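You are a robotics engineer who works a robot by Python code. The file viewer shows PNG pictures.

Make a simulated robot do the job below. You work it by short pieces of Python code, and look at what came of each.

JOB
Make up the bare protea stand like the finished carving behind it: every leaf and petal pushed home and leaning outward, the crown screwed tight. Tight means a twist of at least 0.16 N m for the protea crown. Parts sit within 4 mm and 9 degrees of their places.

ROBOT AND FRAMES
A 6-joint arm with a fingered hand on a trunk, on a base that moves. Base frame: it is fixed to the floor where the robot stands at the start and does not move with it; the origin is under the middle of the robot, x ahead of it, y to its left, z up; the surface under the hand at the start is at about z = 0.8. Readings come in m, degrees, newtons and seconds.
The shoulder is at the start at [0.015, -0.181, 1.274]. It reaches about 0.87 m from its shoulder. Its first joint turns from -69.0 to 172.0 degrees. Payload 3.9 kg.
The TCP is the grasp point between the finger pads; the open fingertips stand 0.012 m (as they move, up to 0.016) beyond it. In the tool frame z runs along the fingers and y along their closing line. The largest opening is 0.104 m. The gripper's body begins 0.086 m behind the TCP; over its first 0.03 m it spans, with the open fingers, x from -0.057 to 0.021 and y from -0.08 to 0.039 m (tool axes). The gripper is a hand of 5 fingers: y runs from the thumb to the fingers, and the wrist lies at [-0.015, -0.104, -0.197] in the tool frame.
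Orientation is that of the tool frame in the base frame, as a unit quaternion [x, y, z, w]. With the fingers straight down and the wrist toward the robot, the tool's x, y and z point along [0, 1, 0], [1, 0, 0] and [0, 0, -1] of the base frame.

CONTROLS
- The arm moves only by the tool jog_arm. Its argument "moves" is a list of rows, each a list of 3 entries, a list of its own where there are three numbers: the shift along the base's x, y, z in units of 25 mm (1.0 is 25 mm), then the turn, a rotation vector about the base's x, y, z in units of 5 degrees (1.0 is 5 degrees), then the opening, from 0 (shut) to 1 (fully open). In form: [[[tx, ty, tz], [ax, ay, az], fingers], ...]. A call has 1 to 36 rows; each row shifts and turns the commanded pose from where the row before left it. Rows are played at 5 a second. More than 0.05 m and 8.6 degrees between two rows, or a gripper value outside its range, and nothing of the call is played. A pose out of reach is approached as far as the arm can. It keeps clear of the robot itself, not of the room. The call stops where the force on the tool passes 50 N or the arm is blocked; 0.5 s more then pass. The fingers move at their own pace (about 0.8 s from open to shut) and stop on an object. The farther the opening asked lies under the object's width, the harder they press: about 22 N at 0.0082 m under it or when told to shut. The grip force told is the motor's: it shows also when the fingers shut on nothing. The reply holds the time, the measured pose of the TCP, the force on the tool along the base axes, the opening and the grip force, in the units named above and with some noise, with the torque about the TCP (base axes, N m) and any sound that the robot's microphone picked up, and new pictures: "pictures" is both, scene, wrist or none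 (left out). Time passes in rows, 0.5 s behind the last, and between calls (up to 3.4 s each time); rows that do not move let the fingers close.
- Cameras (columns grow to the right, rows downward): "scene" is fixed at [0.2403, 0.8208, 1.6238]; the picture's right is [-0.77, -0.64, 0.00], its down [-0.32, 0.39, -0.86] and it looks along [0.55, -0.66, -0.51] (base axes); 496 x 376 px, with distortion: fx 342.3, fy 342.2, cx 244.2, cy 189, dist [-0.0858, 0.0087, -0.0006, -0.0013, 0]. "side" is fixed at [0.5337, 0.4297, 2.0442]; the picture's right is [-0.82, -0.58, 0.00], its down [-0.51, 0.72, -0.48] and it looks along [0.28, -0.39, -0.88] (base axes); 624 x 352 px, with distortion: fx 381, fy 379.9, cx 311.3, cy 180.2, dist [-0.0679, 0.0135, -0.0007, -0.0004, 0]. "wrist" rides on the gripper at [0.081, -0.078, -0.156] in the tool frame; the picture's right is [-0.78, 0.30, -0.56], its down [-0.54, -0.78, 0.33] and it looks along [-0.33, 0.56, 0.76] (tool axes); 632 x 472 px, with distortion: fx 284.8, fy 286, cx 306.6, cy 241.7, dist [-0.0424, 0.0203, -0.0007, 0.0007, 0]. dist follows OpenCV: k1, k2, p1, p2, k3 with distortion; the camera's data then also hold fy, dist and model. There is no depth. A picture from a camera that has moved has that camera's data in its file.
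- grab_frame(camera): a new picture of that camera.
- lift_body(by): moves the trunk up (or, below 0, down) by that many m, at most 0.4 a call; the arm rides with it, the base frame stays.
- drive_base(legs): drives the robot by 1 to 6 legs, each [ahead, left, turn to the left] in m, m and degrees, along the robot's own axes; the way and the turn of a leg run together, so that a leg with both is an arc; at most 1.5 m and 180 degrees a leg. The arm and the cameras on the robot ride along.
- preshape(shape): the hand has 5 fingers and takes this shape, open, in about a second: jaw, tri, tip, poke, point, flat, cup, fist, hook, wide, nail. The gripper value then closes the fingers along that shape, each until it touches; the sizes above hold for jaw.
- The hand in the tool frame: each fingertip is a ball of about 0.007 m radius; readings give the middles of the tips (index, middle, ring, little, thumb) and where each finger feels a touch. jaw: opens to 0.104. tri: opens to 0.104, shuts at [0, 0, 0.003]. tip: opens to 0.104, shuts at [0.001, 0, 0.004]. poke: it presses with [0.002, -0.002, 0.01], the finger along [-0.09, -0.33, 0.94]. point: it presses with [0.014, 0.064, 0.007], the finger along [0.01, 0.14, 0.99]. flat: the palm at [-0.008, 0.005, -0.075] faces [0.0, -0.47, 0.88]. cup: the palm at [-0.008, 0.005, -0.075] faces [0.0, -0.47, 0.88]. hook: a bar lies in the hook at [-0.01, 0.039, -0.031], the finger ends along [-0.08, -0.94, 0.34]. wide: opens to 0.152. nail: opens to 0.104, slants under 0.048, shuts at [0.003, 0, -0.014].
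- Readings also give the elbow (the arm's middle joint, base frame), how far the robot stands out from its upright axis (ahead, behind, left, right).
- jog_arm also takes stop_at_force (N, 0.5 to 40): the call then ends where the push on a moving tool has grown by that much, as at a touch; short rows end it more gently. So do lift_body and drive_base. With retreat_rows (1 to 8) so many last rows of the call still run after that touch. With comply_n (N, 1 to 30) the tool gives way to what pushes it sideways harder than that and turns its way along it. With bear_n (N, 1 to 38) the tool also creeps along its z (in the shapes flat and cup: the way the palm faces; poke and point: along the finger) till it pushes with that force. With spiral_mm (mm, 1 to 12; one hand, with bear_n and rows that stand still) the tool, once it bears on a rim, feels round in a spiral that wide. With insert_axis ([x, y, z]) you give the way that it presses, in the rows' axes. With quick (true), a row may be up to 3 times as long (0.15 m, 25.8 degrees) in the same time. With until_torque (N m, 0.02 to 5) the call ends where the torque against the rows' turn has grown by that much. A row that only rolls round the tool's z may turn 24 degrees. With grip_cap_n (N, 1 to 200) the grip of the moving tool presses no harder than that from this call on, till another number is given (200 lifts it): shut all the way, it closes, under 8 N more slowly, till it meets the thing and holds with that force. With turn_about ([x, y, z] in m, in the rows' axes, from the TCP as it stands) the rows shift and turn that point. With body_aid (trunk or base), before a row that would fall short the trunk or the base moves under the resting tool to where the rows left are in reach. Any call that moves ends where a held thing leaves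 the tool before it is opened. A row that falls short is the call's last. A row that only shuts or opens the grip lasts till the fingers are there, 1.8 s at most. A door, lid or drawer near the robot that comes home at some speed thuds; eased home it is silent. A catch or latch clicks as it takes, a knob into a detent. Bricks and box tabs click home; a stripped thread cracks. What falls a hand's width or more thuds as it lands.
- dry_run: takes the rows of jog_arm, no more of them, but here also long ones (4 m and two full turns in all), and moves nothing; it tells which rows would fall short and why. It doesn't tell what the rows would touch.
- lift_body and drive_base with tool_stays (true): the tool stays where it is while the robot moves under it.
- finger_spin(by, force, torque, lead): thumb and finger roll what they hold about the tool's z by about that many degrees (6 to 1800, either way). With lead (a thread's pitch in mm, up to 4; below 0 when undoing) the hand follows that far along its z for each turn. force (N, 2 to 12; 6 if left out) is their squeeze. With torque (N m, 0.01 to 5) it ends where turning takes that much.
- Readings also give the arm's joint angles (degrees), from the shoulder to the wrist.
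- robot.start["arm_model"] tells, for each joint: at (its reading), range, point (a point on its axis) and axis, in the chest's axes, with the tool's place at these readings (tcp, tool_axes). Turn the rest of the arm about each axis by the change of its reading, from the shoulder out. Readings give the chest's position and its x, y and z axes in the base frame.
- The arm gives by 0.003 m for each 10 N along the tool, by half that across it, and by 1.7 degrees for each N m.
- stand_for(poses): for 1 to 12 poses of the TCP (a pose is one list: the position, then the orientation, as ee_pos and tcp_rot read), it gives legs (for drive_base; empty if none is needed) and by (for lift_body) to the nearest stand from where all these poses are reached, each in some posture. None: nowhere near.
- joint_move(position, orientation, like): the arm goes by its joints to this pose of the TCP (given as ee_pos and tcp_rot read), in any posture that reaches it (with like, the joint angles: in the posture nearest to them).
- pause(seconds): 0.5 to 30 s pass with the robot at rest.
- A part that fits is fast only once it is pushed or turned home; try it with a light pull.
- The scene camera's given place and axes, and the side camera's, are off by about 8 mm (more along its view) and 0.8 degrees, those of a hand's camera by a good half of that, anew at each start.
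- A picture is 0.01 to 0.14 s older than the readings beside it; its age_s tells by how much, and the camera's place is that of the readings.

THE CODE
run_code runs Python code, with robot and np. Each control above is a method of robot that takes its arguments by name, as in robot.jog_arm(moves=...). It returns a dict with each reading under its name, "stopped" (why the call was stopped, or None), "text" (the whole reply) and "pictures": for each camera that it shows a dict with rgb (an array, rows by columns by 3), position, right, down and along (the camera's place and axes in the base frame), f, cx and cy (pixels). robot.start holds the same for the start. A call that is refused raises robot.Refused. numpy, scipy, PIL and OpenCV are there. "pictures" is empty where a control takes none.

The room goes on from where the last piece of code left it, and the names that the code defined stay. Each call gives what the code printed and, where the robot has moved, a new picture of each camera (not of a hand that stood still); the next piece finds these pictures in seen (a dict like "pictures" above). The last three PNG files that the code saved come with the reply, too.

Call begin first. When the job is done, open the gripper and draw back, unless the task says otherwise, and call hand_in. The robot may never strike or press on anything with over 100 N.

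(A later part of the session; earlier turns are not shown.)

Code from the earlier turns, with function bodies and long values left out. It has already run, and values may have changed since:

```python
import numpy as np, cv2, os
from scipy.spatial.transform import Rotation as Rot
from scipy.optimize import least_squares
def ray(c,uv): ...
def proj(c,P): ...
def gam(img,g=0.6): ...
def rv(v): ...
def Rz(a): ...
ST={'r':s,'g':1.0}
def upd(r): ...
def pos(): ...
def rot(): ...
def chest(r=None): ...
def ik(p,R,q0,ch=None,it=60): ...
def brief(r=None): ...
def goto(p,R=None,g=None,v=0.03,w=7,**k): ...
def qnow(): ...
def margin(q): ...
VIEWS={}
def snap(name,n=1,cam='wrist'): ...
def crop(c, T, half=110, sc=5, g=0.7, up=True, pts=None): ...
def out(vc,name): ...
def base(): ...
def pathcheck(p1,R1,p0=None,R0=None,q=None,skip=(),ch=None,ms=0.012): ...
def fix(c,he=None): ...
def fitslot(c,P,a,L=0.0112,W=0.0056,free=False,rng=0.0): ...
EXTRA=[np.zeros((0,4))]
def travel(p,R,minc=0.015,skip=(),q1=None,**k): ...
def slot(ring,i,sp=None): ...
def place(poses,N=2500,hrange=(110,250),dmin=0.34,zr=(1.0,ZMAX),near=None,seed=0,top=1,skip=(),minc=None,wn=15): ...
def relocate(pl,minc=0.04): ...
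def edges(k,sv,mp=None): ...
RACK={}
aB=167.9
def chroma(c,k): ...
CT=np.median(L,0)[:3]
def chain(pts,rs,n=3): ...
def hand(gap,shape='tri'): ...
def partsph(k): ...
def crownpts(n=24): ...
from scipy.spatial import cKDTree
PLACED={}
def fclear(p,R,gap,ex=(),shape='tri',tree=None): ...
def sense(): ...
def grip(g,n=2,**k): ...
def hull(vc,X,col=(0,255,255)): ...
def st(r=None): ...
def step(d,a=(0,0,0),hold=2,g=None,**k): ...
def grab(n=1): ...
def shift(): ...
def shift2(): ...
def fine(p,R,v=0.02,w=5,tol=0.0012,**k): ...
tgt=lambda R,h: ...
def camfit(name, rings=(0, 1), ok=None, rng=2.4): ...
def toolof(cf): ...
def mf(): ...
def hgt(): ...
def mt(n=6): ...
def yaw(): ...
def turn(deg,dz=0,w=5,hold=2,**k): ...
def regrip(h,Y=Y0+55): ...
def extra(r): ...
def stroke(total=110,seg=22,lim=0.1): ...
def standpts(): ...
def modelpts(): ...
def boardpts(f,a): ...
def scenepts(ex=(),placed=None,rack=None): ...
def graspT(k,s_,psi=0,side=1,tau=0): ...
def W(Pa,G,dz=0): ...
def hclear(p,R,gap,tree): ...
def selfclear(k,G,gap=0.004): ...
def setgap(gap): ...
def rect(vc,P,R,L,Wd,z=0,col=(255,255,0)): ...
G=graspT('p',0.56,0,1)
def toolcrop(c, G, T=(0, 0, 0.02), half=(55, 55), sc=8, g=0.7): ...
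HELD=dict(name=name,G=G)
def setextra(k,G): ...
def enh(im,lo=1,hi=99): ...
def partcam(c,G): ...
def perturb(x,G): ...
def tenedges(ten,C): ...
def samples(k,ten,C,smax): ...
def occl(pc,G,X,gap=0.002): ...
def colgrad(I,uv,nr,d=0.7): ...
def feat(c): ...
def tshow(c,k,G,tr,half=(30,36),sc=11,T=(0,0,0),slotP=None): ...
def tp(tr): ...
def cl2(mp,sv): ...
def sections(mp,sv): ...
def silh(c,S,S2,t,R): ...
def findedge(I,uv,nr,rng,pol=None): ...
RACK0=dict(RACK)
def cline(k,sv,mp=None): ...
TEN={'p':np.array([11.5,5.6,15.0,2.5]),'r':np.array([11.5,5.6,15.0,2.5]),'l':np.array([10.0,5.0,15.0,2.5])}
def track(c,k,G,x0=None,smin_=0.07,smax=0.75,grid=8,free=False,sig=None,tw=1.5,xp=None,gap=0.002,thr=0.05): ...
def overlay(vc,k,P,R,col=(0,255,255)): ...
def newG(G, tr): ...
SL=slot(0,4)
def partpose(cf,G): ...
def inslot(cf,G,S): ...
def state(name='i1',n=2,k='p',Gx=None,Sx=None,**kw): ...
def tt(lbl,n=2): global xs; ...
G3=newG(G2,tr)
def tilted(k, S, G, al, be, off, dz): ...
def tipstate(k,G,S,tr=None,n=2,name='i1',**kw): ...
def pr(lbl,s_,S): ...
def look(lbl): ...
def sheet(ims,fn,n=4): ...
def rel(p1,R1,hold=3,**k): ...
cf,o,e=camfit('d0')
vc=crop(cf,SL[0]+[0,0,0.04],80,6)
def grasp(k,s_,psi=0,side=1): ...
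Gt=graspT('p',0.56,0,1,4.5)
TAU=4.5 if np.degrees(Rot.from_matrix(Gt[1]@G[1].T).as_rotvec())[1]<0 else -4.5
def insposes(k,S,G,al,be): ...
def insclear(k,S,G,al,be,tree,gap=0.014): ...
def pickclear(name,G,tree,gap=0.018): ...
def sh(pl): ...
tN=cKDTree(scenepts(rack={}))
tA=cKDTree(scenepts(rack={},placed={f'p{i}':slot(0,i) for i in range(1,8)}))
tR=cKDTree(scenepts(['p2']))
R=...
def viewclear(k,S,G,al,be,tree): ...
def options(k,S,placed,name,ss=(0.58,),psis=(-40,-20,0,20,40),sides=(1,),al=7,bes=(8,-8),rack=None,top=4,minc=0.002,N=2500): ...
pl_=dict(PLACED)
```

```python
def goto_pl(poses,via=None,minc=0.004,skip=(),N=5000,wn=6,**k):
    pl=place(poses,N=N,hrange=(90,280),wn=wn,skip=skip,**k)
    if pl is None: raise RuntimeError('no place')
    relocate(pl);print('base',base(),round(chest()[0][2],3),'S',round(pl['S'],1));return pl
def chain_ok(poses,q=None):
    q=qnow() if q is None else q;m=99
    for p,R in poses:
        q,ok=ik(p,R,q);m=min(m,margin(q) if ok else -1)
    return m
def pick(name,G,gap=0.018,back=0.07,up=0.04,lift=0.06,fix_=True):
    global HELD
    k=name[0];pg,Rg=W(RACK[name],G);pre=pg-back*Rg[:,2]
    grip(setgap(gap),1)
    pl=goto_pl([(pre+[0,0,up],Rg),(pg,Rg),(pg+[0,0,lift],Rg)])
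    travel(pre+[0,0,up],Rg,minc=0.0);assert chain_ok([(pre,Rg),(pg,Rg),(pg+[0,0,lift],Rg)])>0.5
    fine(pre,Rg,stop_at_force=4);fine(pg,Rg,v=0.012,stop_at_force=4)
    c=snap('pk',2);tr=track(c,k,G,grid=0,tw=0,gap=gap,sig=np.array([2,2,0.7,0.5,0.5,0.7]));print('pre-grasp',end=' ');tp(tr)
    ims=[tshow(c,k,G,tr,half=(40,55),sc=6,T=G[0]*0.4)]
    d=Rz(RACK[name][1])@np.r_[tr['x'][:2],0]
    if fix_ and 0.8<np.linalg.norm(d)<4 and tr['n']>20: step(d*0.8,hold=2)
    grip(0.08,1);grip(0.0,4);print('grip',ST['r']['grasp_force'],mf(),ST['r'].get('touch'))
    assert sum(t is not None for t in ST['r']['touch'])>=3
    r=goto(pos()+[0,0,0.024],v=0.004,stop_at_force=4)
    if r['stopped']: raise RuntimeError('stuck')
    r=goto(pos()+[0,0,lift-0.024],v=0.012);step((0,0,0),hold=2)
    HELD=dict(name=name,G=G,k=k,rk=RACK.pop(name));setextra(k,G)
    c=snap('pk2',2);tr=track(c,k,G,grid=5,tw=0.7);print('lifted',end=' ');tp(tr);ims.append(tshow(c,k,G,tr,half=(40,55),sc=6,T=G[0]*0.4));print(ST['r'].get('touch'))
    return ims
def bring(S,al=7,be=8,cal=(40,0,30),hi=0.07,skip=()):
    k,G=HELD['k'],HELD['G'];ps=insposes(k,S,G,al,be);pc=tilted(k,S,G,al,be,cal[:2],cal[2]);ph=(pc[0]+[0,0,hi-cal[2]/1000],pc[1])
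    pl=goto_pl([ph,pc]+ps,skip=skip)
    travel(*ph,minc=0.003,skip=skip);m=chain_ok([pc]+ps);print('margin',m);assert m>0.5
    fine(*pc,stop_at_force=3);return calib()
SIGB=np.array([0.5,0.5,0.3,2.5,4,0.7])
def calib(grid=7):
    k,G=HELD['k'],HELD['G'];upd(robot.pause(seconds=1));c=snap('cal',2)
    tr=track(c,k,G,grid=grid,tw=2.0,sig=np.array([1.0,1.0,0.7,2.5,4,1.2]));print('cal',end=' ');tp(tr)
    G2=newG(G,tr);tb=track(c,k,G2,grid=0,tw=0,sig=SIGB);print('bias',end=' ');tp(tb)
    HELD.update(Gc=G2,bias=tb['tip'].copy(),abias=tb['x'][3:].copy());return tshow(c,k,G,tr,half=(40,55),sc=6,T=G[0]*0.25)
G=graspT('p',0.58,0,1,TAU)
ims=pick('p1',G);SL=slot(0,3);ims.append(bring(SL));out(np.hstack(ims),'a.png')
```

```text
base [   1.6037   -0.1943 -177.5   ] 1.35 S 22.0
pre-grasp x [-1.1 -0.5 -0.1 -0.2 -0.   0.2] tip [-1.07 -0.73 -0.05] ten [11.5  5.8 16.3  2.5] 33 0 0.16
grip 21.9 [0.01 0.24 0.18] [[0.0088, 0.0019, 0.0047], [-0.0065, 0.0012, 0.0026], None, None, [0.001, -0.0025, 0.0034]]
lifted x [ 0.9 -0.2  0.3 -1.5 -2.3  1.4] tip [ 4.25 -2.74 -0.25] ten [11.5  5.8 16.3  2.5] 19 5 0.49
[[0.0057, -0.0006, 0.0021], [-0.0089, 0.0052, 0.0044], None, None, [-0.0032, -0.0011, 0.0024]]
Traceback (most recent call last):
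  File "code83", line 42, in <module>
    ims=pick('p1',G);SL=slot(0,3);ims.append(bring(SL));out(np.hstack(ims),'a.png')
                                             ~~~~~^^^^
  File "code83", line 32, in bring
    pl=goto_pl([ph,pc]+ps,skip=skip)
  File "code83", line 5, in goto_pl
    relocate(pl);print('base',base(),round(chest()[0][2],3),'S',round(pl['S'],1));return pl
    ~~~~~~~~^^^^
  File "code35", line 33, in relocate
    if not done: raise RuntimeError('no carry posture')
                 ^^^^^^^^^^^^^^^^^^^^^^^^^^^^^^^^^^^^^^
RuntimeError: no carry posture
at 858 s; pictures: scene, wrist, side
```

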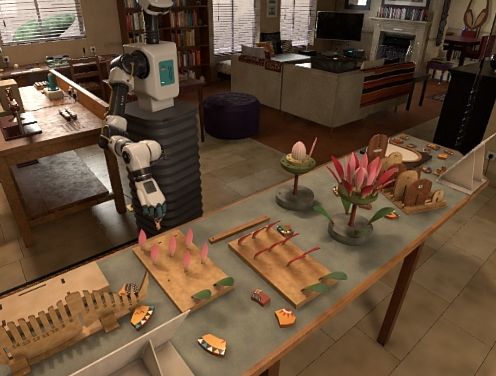

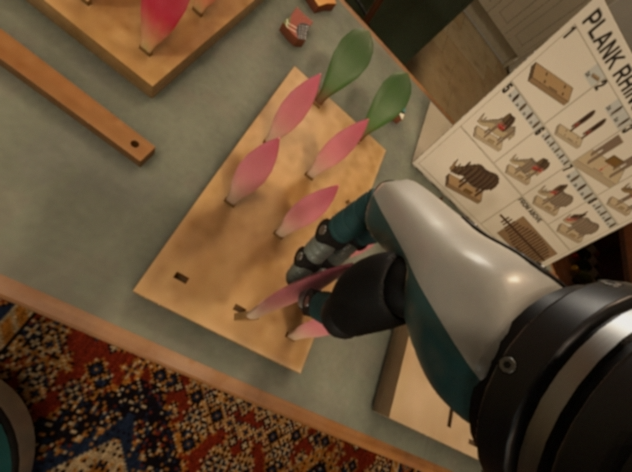

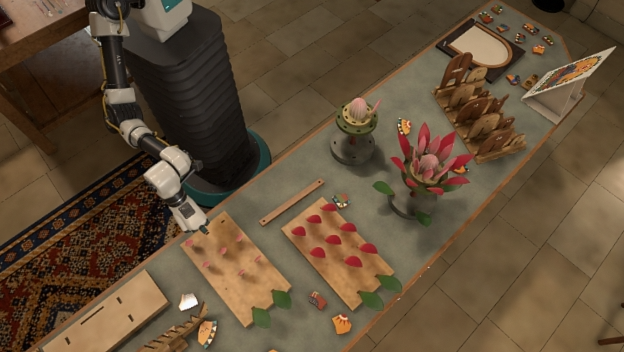

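```python
def rawcrop(c,box=(200,220,400,380),sc=4): return cv2.resize(gam(c['rgb'],0.7)[box[1]:box[3],box[0]:box[2]],None,fx=sc,fy=sc,interpolation=cv2.INTER_CUBIC)
ims=[rawcrop(VIEWS['pk'],sc=2.6),rawcrop(VIEWS['pk2'],sc=2.6)]
for i in range(4):
    upd(robot.pause(seconds=0.7));print(ST['r']['grasp_force'],ST['r']['finger_gap'],ST['r']['fingertips'],ST['r']['touch']);ims.append(rawcrop(snap('t',1),sc=2.6))
sheet(ims,'a.png',3)
```

```text
16.8 0.0 [[0.0092, 0.0027, 0.0031], [-0.0089, 0.0069, 0.0041], [-0.026, -0.0042, -0.0664], [-0.0368, -0.0057, -0.0697], [-0.005, 0.0001, -0.0002]] [[0.005, 0.0019, 0.0014], None, None, None, [-0.0033, 0.0016, 0.0013]]
19.3 0.0 [[0.0092, 0.0027, 0.0031], [-0.0097, 0.0074, 0.0032], [-0.026, -0.0042, -0.0664], [-0.0368, -0.0057, -0.0697], [-0.005, 0.0001, -0.0002]] [[0.0061, 0.0018, 0.0023], None, None, None, [-0.0047, 0.0034, 0.0002]]
22.1 0.0 [[0.0061, 0.0033, 0.0037], [-0.008, 0.0079, 0.0051], [-0.026, -0.0042, -0.0664], [-0.0368, -0.0057, -0.0697], [-0.0058, 0.001, 0.0001]] [[0.004, 0.0026, 0.0033], None, None, None, [0.0023, -0.0061, -0.0169]]
21.9 0.0 [[0.006, 0.0032, 0.0027], [-0.0102, 0.0066, 0.0049], [-0.026, -0.0042, -0.0664], [-0.0368, -0.0057, -0.0697], [-0.0057, 0.0006, -0.0014]] [[0.0034, 0.0015, 0.0021], None, None, None, [-0.0045, 0.0026, 0.0018]]
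at 861 s; pictures: scene, wrist, side, a.png
```

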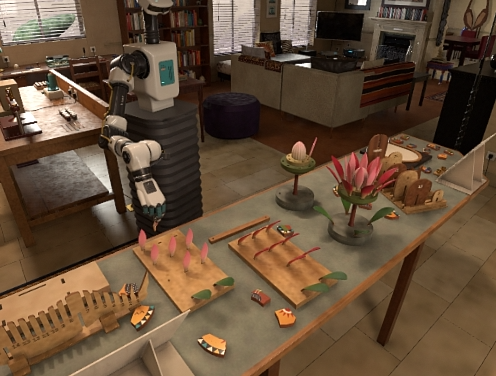

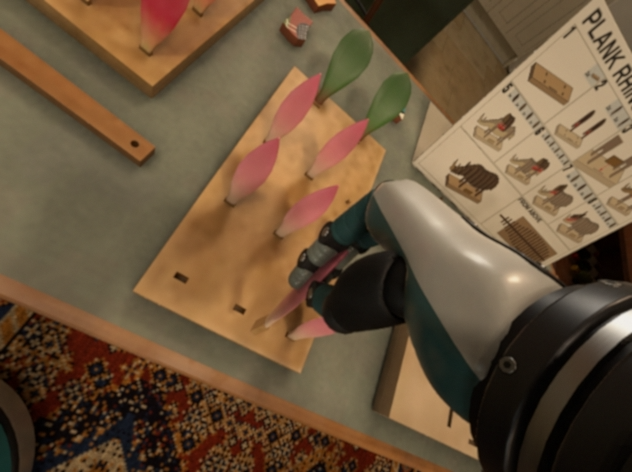

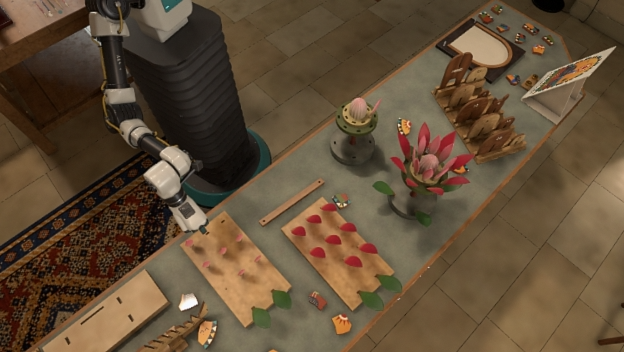

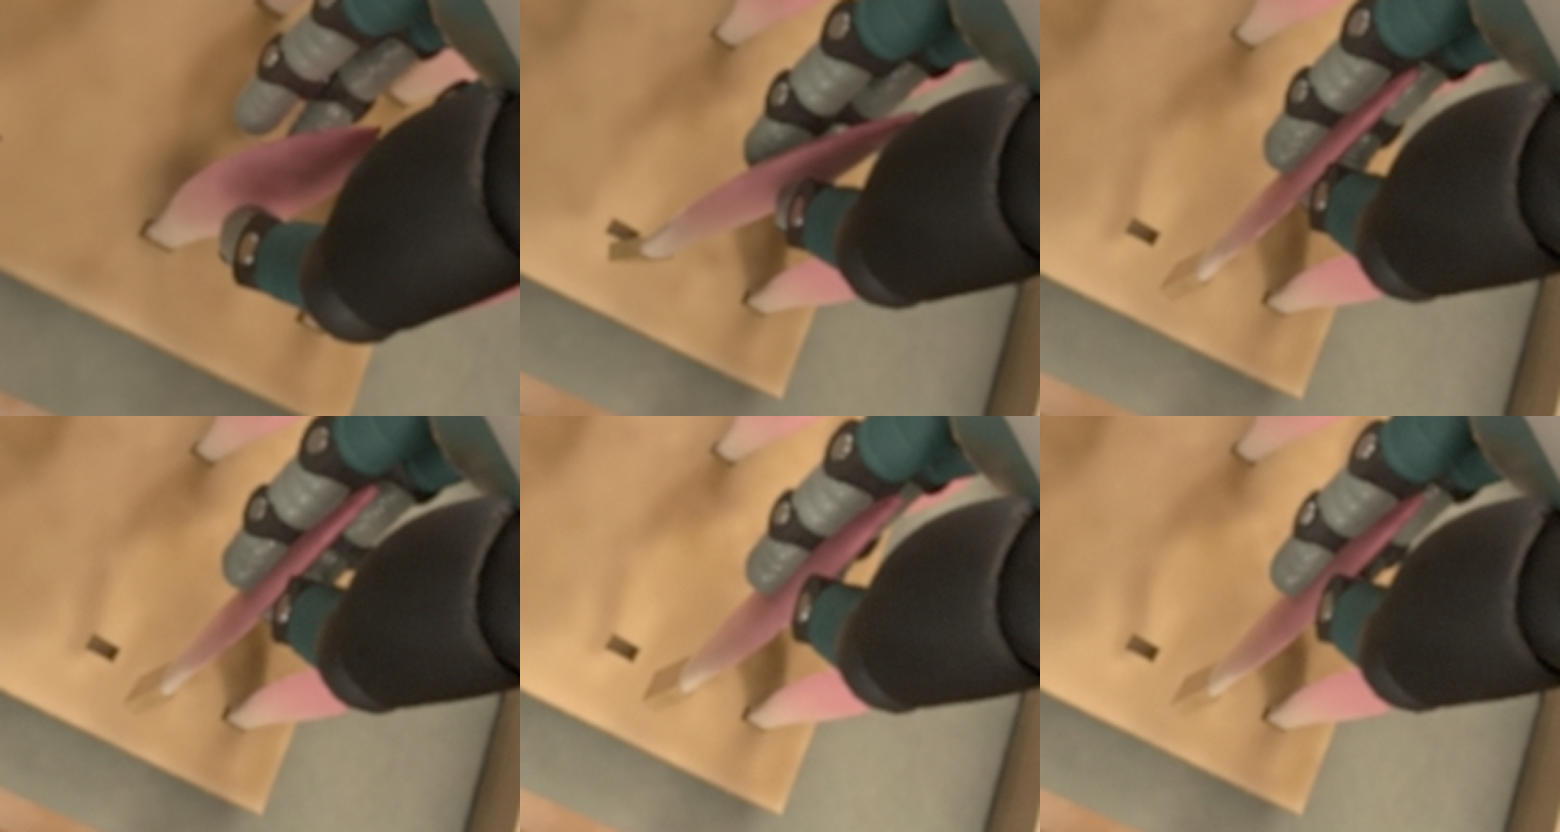

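```python
c=snap('tw',4);pc=partcam(c,G)
pts=[(cline('p',[1.0])[0][0],(348.5,249.2)),(np.array([0,0,0.0025]),(266.2,326.2)),(np.array([0,0,-0.0163]),(255.4,327.3))]
ftp=np.array(ST['r']['fingertips']);idx,thb=G[0]+G[1]@ftp[0],G[0]+G[1]@ftp[4]
best=[]
for rz in (-90,-60,60,90):
    def f(x):
        t,R=perturb(x,G);e=[proj(pc,R@X+t)[0]-uv for X,uv in pts]
        cc,th=cline('p',[0.58]);n=R@np.array([np.cos(th[0]),0,-np.sin(th[0])]);c0=R@cc[0]+t
        return np.r_[np.concatenate(e),((idx+thb)/2-c0)@n*1000/0.7,x[:3]/3]
    so=least_squares(f,np.r_[0,0,0,0,0,rz*1.]);best.append((so.cost,so.x));print(rz,round(so.cost,2),np.round(so.x,1))
x0=min(best,key=lambda t:t[0])[1]
vc=toolcrop(c,G,T=G[0]*0.55,half=(50,75),sc=8);t,R=perturb(x0,G);overlay(vc,'p',t,R)
L,Wd,H,top=TEN['p']/1000
for z in (-H,top): rect(vc,t,R,L,Wd,z)
v2=toolcrop(c,G,T=G[0]*0.55,half=(50,75),sc=8)
out(np.hstack([vc['rgb'],enh(v2['rgb'])]),'a.png')
```

```text
-90 3.25 [ 3.4 -1.3  1.7  4.1 14.1 24. ]
-60 3.25 [ 3.4 -1.3  1.7  4.1 14.1 24. ]
60 3.25 [ 3.4 -1.3  1.7  4.1 14.1 24. ]
90 3.25 [ 3.4 -1.3  1.7  4.1 14.1 24. ]
at 861 s; pictures: a.png
```

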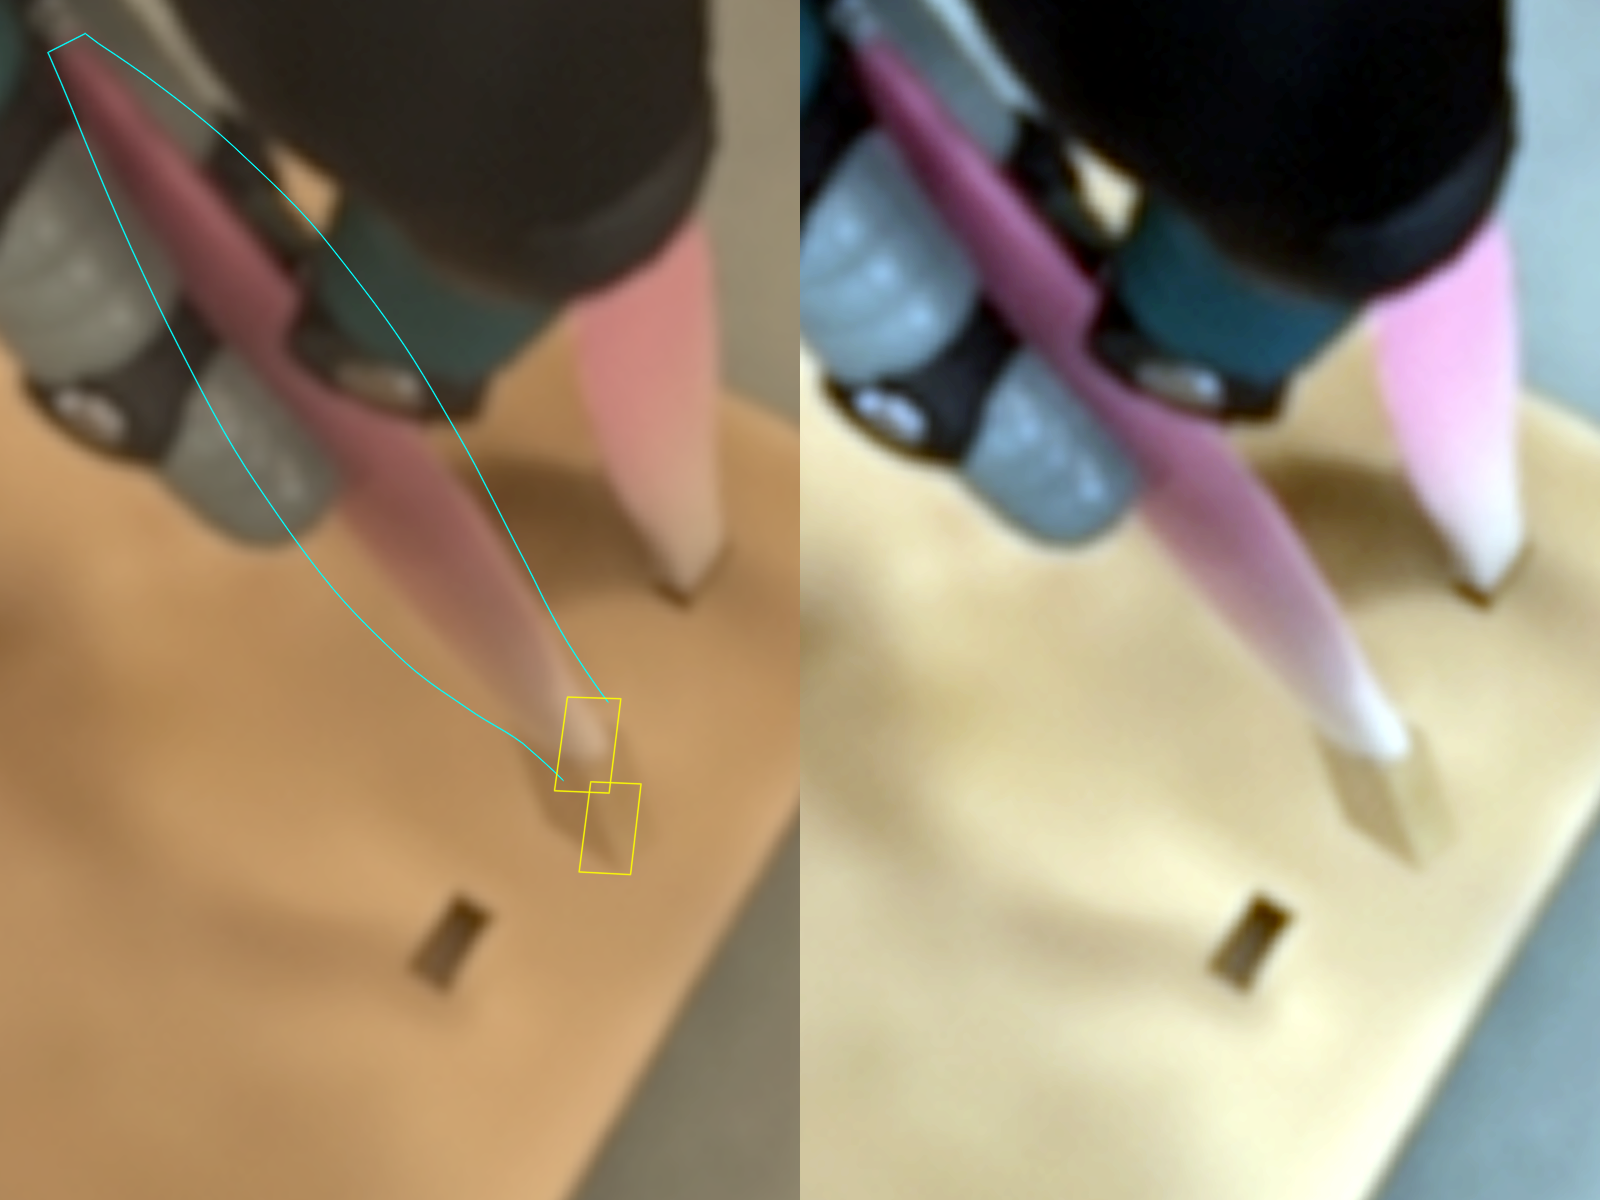

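```python
def toraw(uv): o,d=ray(v2,np.array(uv,float));return proj(pc,o+d*0.2)[0]
pts=[(cline('p',[1.0])[0][0],toraw((60,42))),(np.array([Wd/2,L/2,-H]),toraw((618,868))),(np.array([Wd/2,-L/2,-H]),toraw((545,820))),(np.array([-Wd/2,L/2,-H]),toraw((657,828))),(np.array([Wd/2,-L/2,top]),toraw((515,730))),(np.array([-Wd/2,L/2,top]),toraw((620,725)))]
def f(x):
    t,R=perturb(x,G);e=[proj(pc,R@X+t)[0]-uv for X,uv in pts]
    cc,th=cline('p',[0.58]);n=R@np.array([np.cos(th[0]),0,-np.sin(th[0])]);c0=R@cc[0]+t
    return np.r_[np.concatenate(e)/0.6,((idx+thb)/2-c0)@n*1000/1.5,x[:3]/3]
so=least_squares(f,np.r_[0,0,0,0,0,70.]);print(so.cost,np.round(so.x,1),np.round(so.fun,1));x0=so.x
t,R=perturb(x0,G);Gw=newG(G,dict(t=t,R=R))
vc=toolcrop(c,G,T=G[0]*0.55,half=(50,75),sc=8);vc['rgb']=enh(vc['rgb']);overlay(vc,'p',t,R,(255,0,0))
for z in (-H,top): rect(vc,t,R,L,Wd,z,(0,0,255))
out(vc,'a.png');print(Gw, R.T@(idx-t),R.T@(thb-t))
for nm in ('p0','p1'):
  for flip in (0,180):
    Sx=(RACK0[nm][0],RACK0[nm][1]+flip);p,Rr=W(Sx,Gw,0.03);print(nm,flip,pathcheck(p,Rr,skip=('rackB','rackB2')),hclear(*W(Sx,Gw),0.01,cKDTree(scenepts())),np.degrees(Rot.from_matrix(Rr@rot().T).as_rotvec()))
```

```text
7.223157015254836 [ 3.4 -0.5  2.  22.7 13.  80.6] [-0.4  0.2 -0.   1.  -1.1  0.1 -1.1 -0.4  2.3 -1.6  0.1  0.8  0.4  1.1 -0.2  0.7]
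(array([0.0161, 0.0023, 0.0616]), array([[ 0.9845,  0.143 , -0.1014],
       [ 0.1128, -0.9595, -0.2581],
       [-0.1342,  0.2426, -0.9608]])) [ 0.0222 -0.0008  0.059 ] [0.0107 0.0015 0.0639]
p0 0 (True, (np.float64(0.07999138110976889), 'table'), array([ 42.3546,   5.1469,   0.    ,  35.4846, -46.291 , -90.0911,  95.8463])) 0.04640657088258004 [ 24.971    7.8871 -80.5067]
p0 180 (False, (np.float64(0.0830209634379615), 'table'), array([  52.2391,   34.3793,    0.    ,   21.9047,   69.6129,  -97.1126, -118.9918])) 0.04636871457836872 [-8.1975 25.9537 96.6007]
p1 0 (True, (np.float64(0.07999138110976889), 'table'), array([ 40.6729,  11.4521,   0.    ,  36.9395, -42.267 , -86.4857,  92.4518])) 0.023916212467357548 [ 24.971    7.8871 -80.5067]
p1 180 (False, (np.float64(0.08926107055701171), 'table'), array([  49.0102,   40.3483,    0.    ,   24.508 ,   73.8069,  -91.3163, -107.335 ])) 0.028884462542248822 [-8.1975 25.9537 96.6007]
at 861 s; pictures: a.png
```

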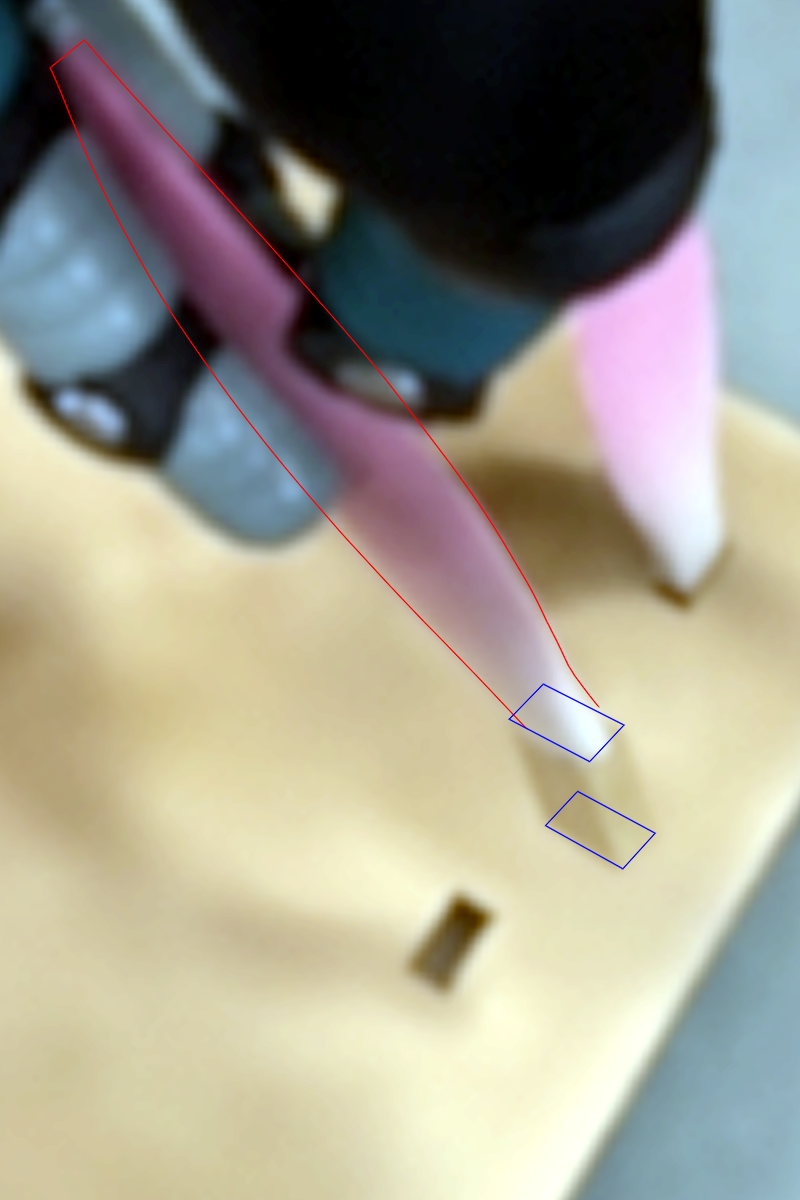

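```python
for vn in ('pk','pk2','tw'):
    for nm in ('p0','p1'):
        if vn=='pk' and nm=='p1': continue
        xx,scv=fitslot(fix(VIEWS[vn]),RACK0[nm][0],aB,0.012,0.006,rng=3,free=True);print(vn,nm,np.round(xx,1),round(scv))
SR=(RACK0['p0'][0].copy(),aB)
p,R=tilted('p',SR,Gw,0,0,(0,0),25)
goto(p,R,v=0.006,w=2.5);step((0,0,0),hold=3);brief();print(ST['r']['fingertips'],ST['r']['touch'])
c=snap('tw2',3);tr=track(c,'p',Gw,grid=6,smax=0.42,tw=2,sig=np.array([1.5,1.5,1.0,4,4,6]),thr=0.03);tp(tr)
out(tshow(c,'p',Gw,tr,half=(45,65),sc=8,T=(0.005,0,0.015),slotP=inslot(fix(c),Gw,SR)),'a.png')
```

```text
pk p0 [-0.7 -1.7  0.7  0.1] 34
pk2 p0 [-1.  -0.9  0.6 -0.1] 28
pk2 p1 [-1.3 -1.4 -0.4 -0.3] 21
tw p0 [-1.1 -1.   0.5 -0.1] 29
tw p1 [-1.1 -1.   0.5 -0.1] 28
t 869.3 p [1.0654 0.1998 0.9225] F [0.3, 0.0, 0.1] T [-0.01, 0.01, -0.01] gap 0.0 gf 22.1 q [40.9, 5.2, 0.0, 40.2, -46.3, -92.4, 93.4]  
[[0.006, 0.0032, 0.0027], [-0.0101, 0.008, 0.0046], [-0.026, -0.0042, -0.0664], [-0.0368, -0.0057, -0.0697], [-0.0057, 0.0006, -0.0014]] [[0.0029, 0.0023, 0.0028], None, None, None, [-0.0048, 0.0032, 0.0001]]
x [-0.1 -1.   0.2  0.3 -0.5 -1.2] tip [ 0.56 -0.25  0.09] ten [11.5  5.8 16.3  2.5] 41 19 0.15
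at 869 s; pictures: scene, wrist, side, a.png
```

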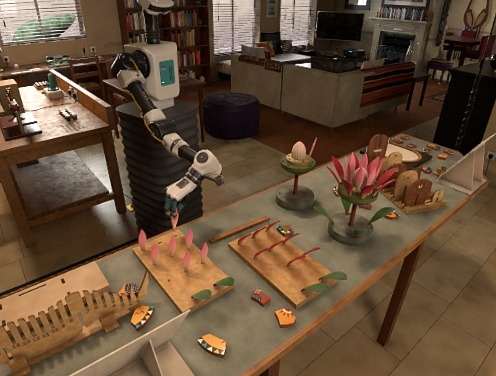

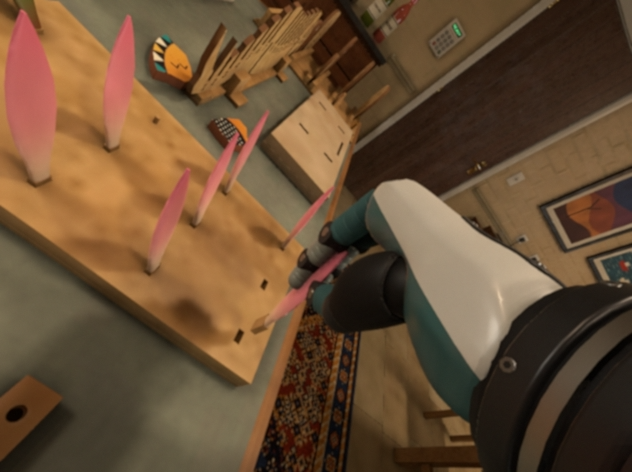

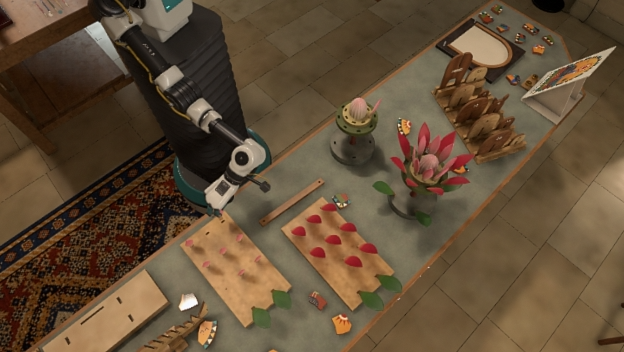

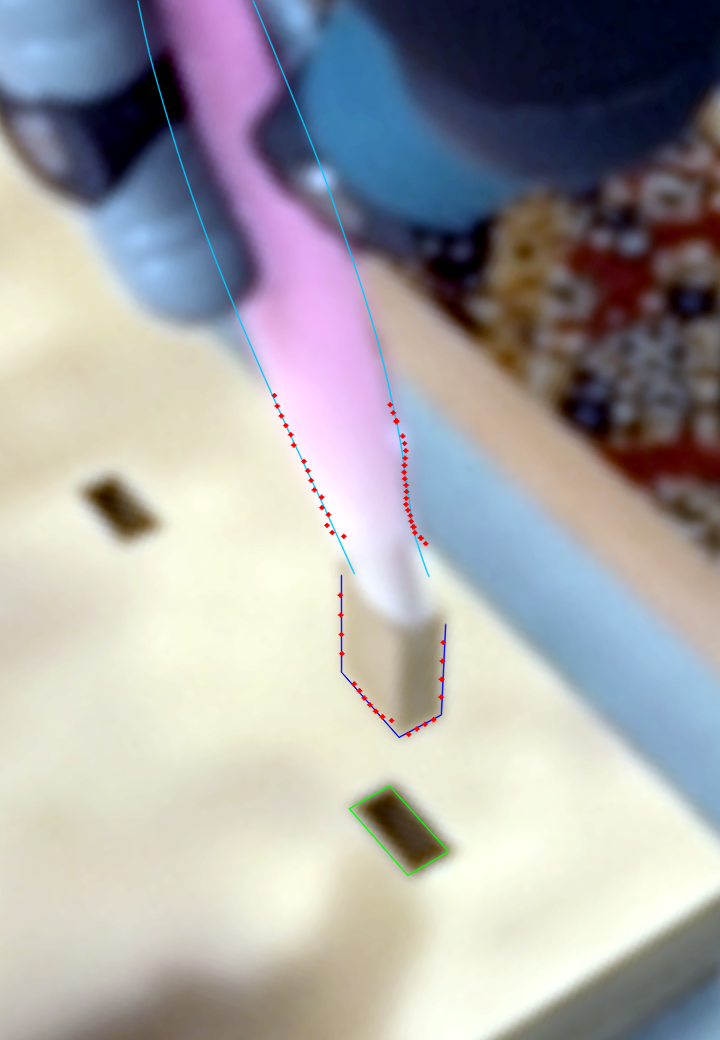

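```python
def camf_stand(name):
    cf,o,e=camfit(name,rings=(0,1,2) if HELD['k']=='l' else (0,1),ok=lambda x:not any(np.linalg.norm(slot(x[1],x[2])[0]-P)<0.002 for P,a in list(PLACED.values())+[HELD['S']]))
    HELD['nf']=len(o);return cf
def camf_rack(refs):
    def f(name):
        c=fix(VIEWS[name]);xx=np.mean([fitslot(c,P,a,0.0125,0.006,rng=3)[0] for P,a in refs],0);d=dict(c);d['position']=c['position']-np.r_[xx,0]/1000;return d
    return f
def tipstate(S,camf,tk,n=2):
    k,G=HELD['k'],HELD['Gc'];c=snap('i1',n);cf=camf('i1');P,Rp=partpose(cf,G);Ra=Rz(S[1]);H=TEN[k][2]/1000
    nom=Ra.T@(P+Rp@[0,0,-H]-S[0])*1000
    tr=track(c,k,G,x0=HELD.get('x'),**{**dict(grid=3,sig=SIGB,tw=0),**tk});HELD['x']=tr['x']
    tip=Ra.T@(P+Rp@(tr['t']+tr['R']@[0,0,-H]-HELD['bias']/1000)-S[0])*1000;ang=np.degrees(Rot.from_matrix(Ra.T@Rp@tr['R']).as_rotvec())-HELD['abias']
    return dict(c=c,nom=nom,tip=tip,ang=ang,tr=tr,sp=inslot(cf,G,S),F=Ra.T@mf())
LOG=[]
def look(lbl,S,camf,tk):
    s_=tipstate(S,camf,tk);print(lbl,'nom',np.round(s_['nom'],1),'tip',np.round(s_['tip'],1),'ang',np.round(s_['ang'],1),'F',np.round(s_['F'],1),s_['tr']['n'],extra(ST['r']) or '')
    LOG.append(tshow(s_['c'],HELD['k'],HELD['Gc'],s_['tr'],half=(22,26),sc=9,slotP=s_['sp']));return s_
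def enter(S,camf=camf_stand,al=7,be=8,tk={},off=(1.6,2.0),nslide=6):
    k,G=HELD['k'],HELD['Gc'];Ra=Rz(S[1]);HELD['S']=S;HELD['x']=None;LOG.clear();tg=np.array([off[0]*np.sign(al),off[1]*np.sign(be)]);L=lambda l:look(l,S,camf,tk)
    fine(*tilted(k,S,G,al,be,tg,18),stop_at_force=3);fine(*tilted(k,S,G,al,be,tg,5),stop_at_force=2,v=0.005)
    for i in range(4):
        s_=L('above');e=tg-s_['tip'][:2]
        if np.abs(e).max()<0.8: break
        if np.abs(e).max()>7: raise RuntimeError('far off')
        step(Ra@np.r_[e*0.85,0],hold=2)
    dz=s_['tip'][2]-2.6
    if dz>0.7: step((0,0,-dz),hold=2)
    for i in range(8):
        step((0,0,-0.8),hold=3);s_=L('down')
        if s_['F'][2]>0.5 or s_['tip'][2]<-1.2: break
    for i in range(nslide):
        F=s_['F'][2];dz=-0.6 if F<0.5 else (0.3 if F>1.5 else -0.1)
        if s_['tip'][2]<-3.5: dz=max(dz,0)
        step(Ra@[-0.8*np.sign(al),-0.8*np.sign(be),dz],hold=3);s_=L('slide')
        if s_['tip'][2]<-2.5 and i>=2: break
    return s_
def upright(S,s_,camf=camf_stand,tk={},n=3):
    # turn the hand about the caught tip until the part stands upright
    k,G=HELD['k'],HELD['Gc'];Ra=Rz(S[1]);L=lambda l:look(l,S,camf,tk);p0,R0=pos(),rot();d=s_['tip'][2]
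    p1,R1=tilted(k,S,G,0,0,(0,0),min(d,-2)-2.0);a=Rot.from_matrix(R1@R0.T).as_rotvec();adj=0
    for t in np.arange(1,n+1)/n:
        rel(p0+(p1-p0)*t+[0,0,adj/1000],rv(a*t)@R0);s_=L('upright');F=s_['F'][2];adj+=(0.6 if F>2.5 else 0)
    return s_
def push(S,s_,camf=camf_stand,tk={},Fmax=10,lean=0.1,until=-15.3,nmax=26):
    Ra=Rz(S[1]);L=lambda l:look(l,S,camf,tk)
    for i in range(nmax):
        F=s_['F'];lat=np.clip((F[:2]-[lean*F[2],0])*0.5,-1,1) if np.abs(F[:2]).max()>0.5 or F[2]>1 else np.zeros(2)
        free=F[2]<1 and s_['tip'][2]>-9.5
        step(Ra@np.r_[lat,-2.0 if free else -1.1],hold=3);s_=L('push')
        if s_['F'][2]>Fmax or (s_['tip'][2]<until and s_['F'][2]>min(Fmax,8.5)): break
    return s_
SR=(RACK0['p0'][0]+[-0.0006,-0.0007,0],aB);cfr=camf_rack([(RACK0['p1'][0]+[-0.0006,-0.0007,0],aB)])
HELD.update(Gc=newG(Gw,tr),bias=np.zeros(3),abias=np.zeros(3));tkw=dict(smax=0.42,tw=0.6,thr=0.04,sig=np.array([0.5,0.5,0.3,3,3,3]))
s_=enter(SR,cfr,tk=tkw);sheet(LOG[-12:],'a.png')
```

```text
above nom [2.  1.8 5.3] tip [2.9 3.2 5.3] ang [ 8.9 -7.9  0. ] F [-0.1 -0.3 -0.3] 44 
above nom [1.2 0.9 5.7] tip [2.9 3.6 5.8] ang [ 9.6 -8.6 -1. ] F [-0.5  0.   0. ] 44 
above nom [ 0.1 -1.4  4.5] tip [2.4 2.3 4.7] ang [10.4 -8.8 -1.6] F [0.3 0.2 0.1] 45 
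down nom [-0.4 -2.3  1.1] tip [1.6 0.7 1.2] ang [ 9.9 -8.8 -1.4] F [-0.   0.2 -0.2] 44 
down nom [ 0.6 -1.6  0.8] tip [ 0.7 -1.7  0.7] ang [ 7.9 -7.2  0.7] F [-0.  -0.3  0.1] 42 
down nom [ 0.2 -2.3 -0.5] tip [ 0.3 -2.3 -0.6] ang [ 8.  -7.1  0.7] F [ 0.1 -0.  -0.1] 43 
down nom [-0.5 -1.7 -1.1] tip [-0.8 -2.2 -1.1] ang [ 7.7 -6.8  1.2] F [0.2 0.1 0.2] 42 
down nom [-0.7 -1.2 -1.4] tip [-0.3 -0.2 -1.4] ang [ 8.6 -7.3  0.1] F [-0.5 -0.2 -0.1] 44 
slide nom [-1.5 -2.6 -1.7] tip [-0.9 -2.4 -1.8] ang [ 8.1 -7.5  0.5] F [ 0.4 -0.2  0.2] 43 
slide nom [-1.5 -2.7 -1.7] tip [-0.9 -2.4 -1.8] ang [ 8.1 -7.6  0.2] F [ 0.2 -0.1  0.4] 43 
slide nom [-1.9 -3.  -3. ] tip [-0.6 -1.6 -3. ] ang [ 9.  -8.2  0.5] F [0.7 0.2 1.1] 45
at 884 s; pictures: scene, wrist, side, a.png
```

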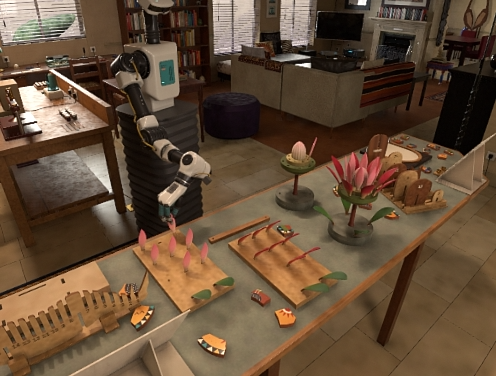

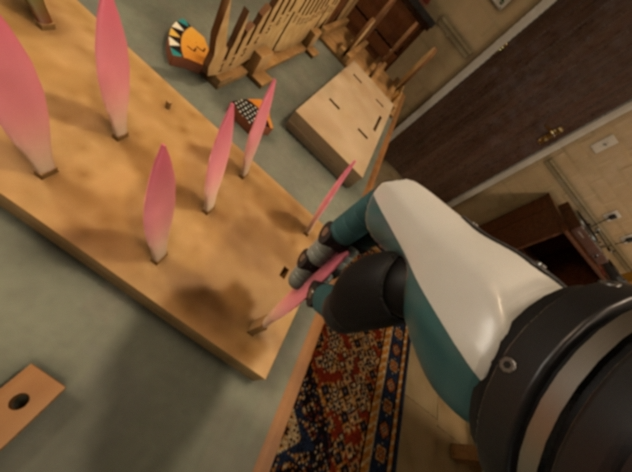

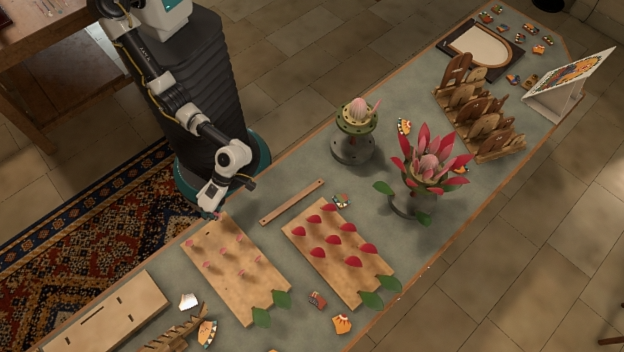

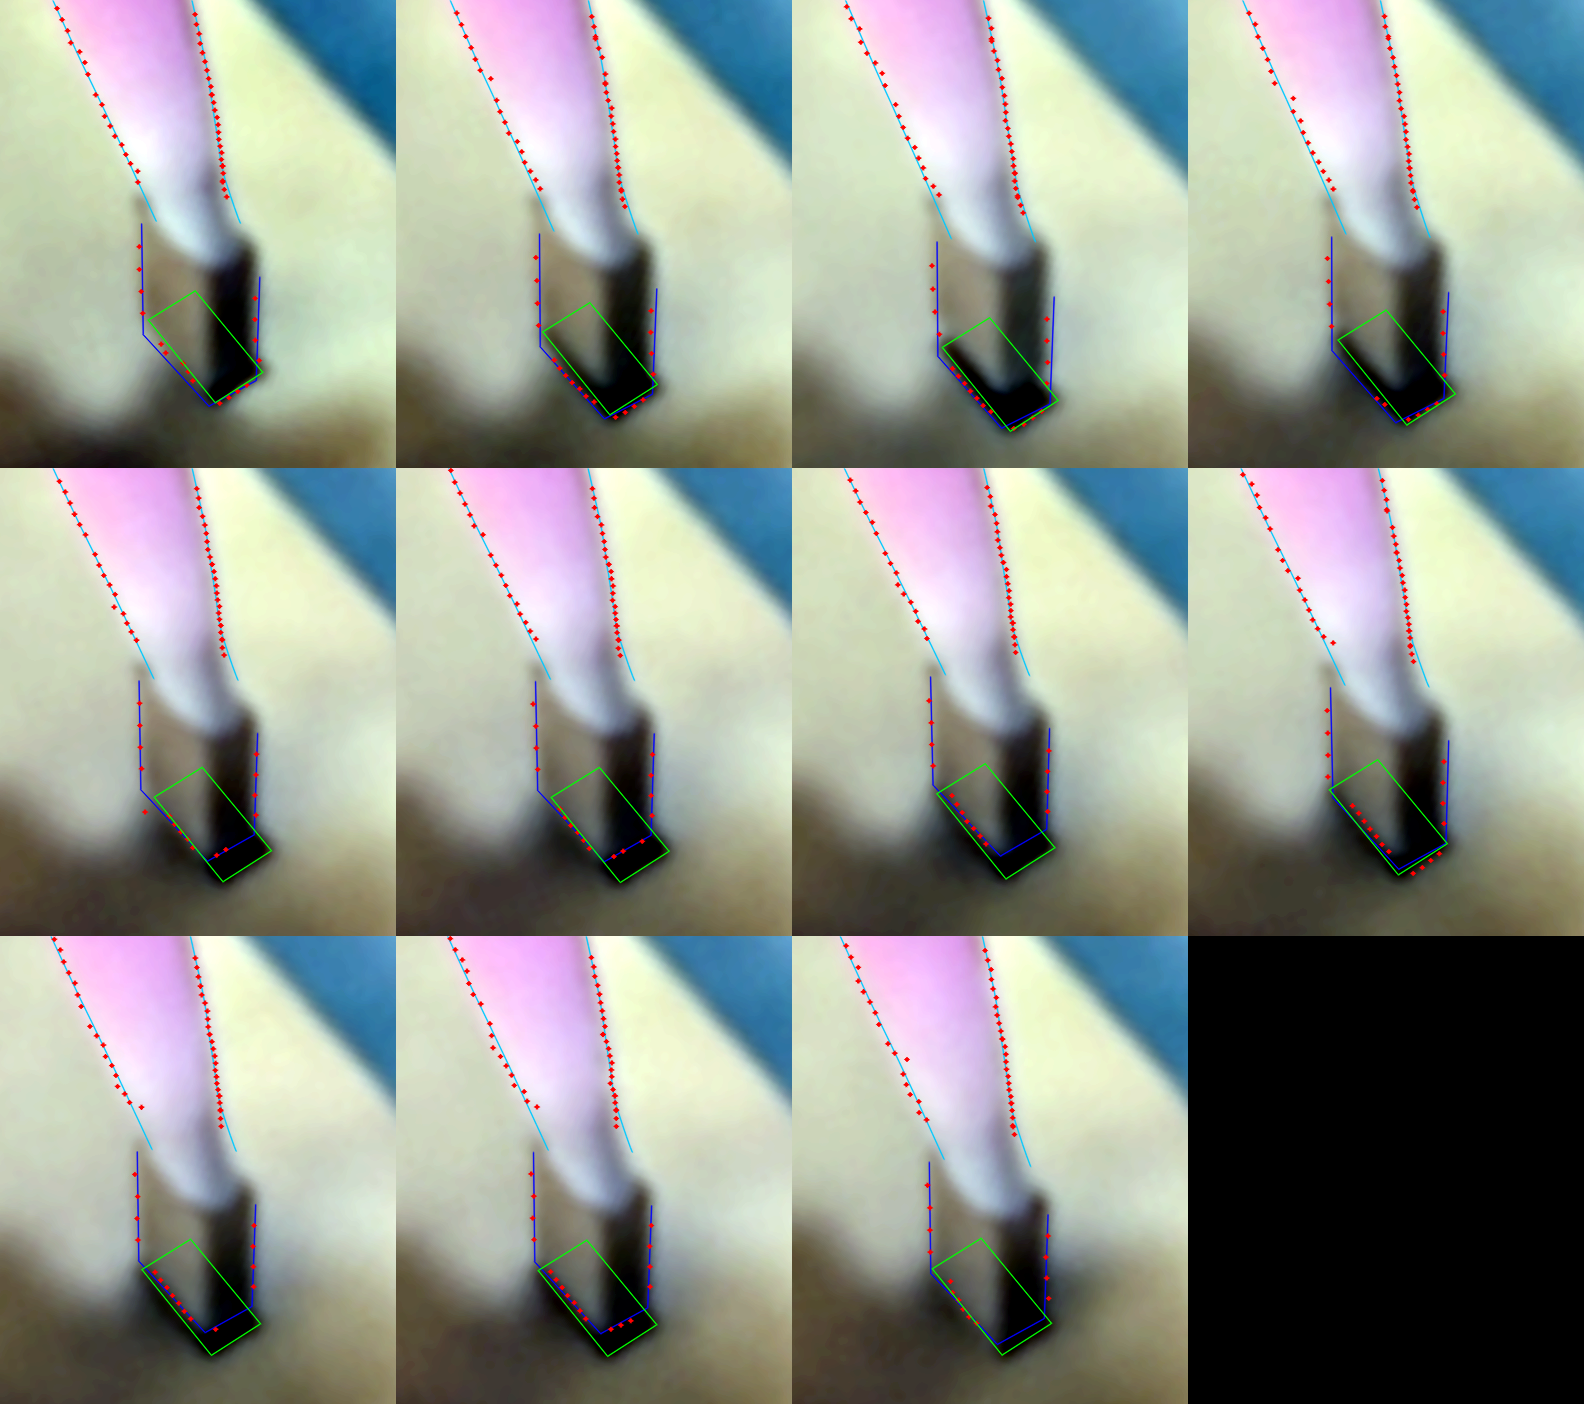

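```python
LOG.clear();tkw=dict(smax=0.42,tw=0,thr=0.04,sig=np.array([0.3,0.3,0.3,2,2,1]));HELD['x']=None
Ra=Rz(aB);s_=look('now',SR,cfr,tkw);p0,R0=pos(),rot();p1,R1=tilted('p',SR,HELD['Gc'],0,0,(-0.5,-1),-4.0);a=Rot.from_matrix(R1@R0.T).as_rotvec()
for t in (0.25,0.5,0.75,1):
    rel(p0+(p1-p0)*t,rv(a*t)@R0);s_=look('upright',SR,cfr,tkw)
    if s_['F'][2]>2.5: break
else:
    for i in range(4):
        step((0,0,-1),hold=3);s_=look('down',SR,cfr,tkw)
        if s_['F'][2]>1.5: break
sheet(LOG,'a.png')
```

```text
now nom [-1.9 -3.  -3. ] tip [-0.4 -1.2 -2.9] ang [ 9.3 -8.3  0.2] F [0.7 0.2 1.1] 45 
upright nom [-1.2 -3.6 -3.2] tip [-0.7 -1.4 -3.2] ang [ 7.7 -5.8  0.7] F [0.4 0.2 0.1] 42 
upright nom [-2.  -1.8 -4.2] tip [-0.7 -1.6 -4.5] ang [ 4.1 -4.4  0.4] F [ 0.2  0.  -0. ] 44 
upright nom [-1.3 -2.5 -6.6] tip [-0.9 -1.8 -6.8] ang [ 2.1 -2.1 -0.1] F [ 0.3 -0.2 -0.3] 43 
upright nom [-0.9  0.1 -3.5] tip [ 0.1  0.9 -3.8] ang [ 0.4 -1.1  0. ] F [ 0.2 -0.1 -0.3] 44 
down nom [-0.6 -0.3 -4.6] tip [-0.3 -0.5 -4.7] ang [-0.4 -0.7  0. ] F [ 0.4 -0.1  0. ] 42 
down nom [ 0.2  0.7 -5.3] tip [ 0.2  0.8 -5.3] ang [-0.1 -0.3  0.2] F [-0.4 -0.4 -0.2] 42 
down nom [-0.2 -0.4 -6.9] tip [-0.5 -0.6 -6.9] ang [-0.4 -0.2  0.1] F [-0.3 -0.2 -0. ] 42 
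down nom [-0.5 -0.2 -7.8] tip [-0.8 -1.6 -7.8] ang [-1.2 -0.2  0.3] F [ 0.1 -0.6  0. ] 42
at 892 s; pictures: scene, wrist, side, a.png
```

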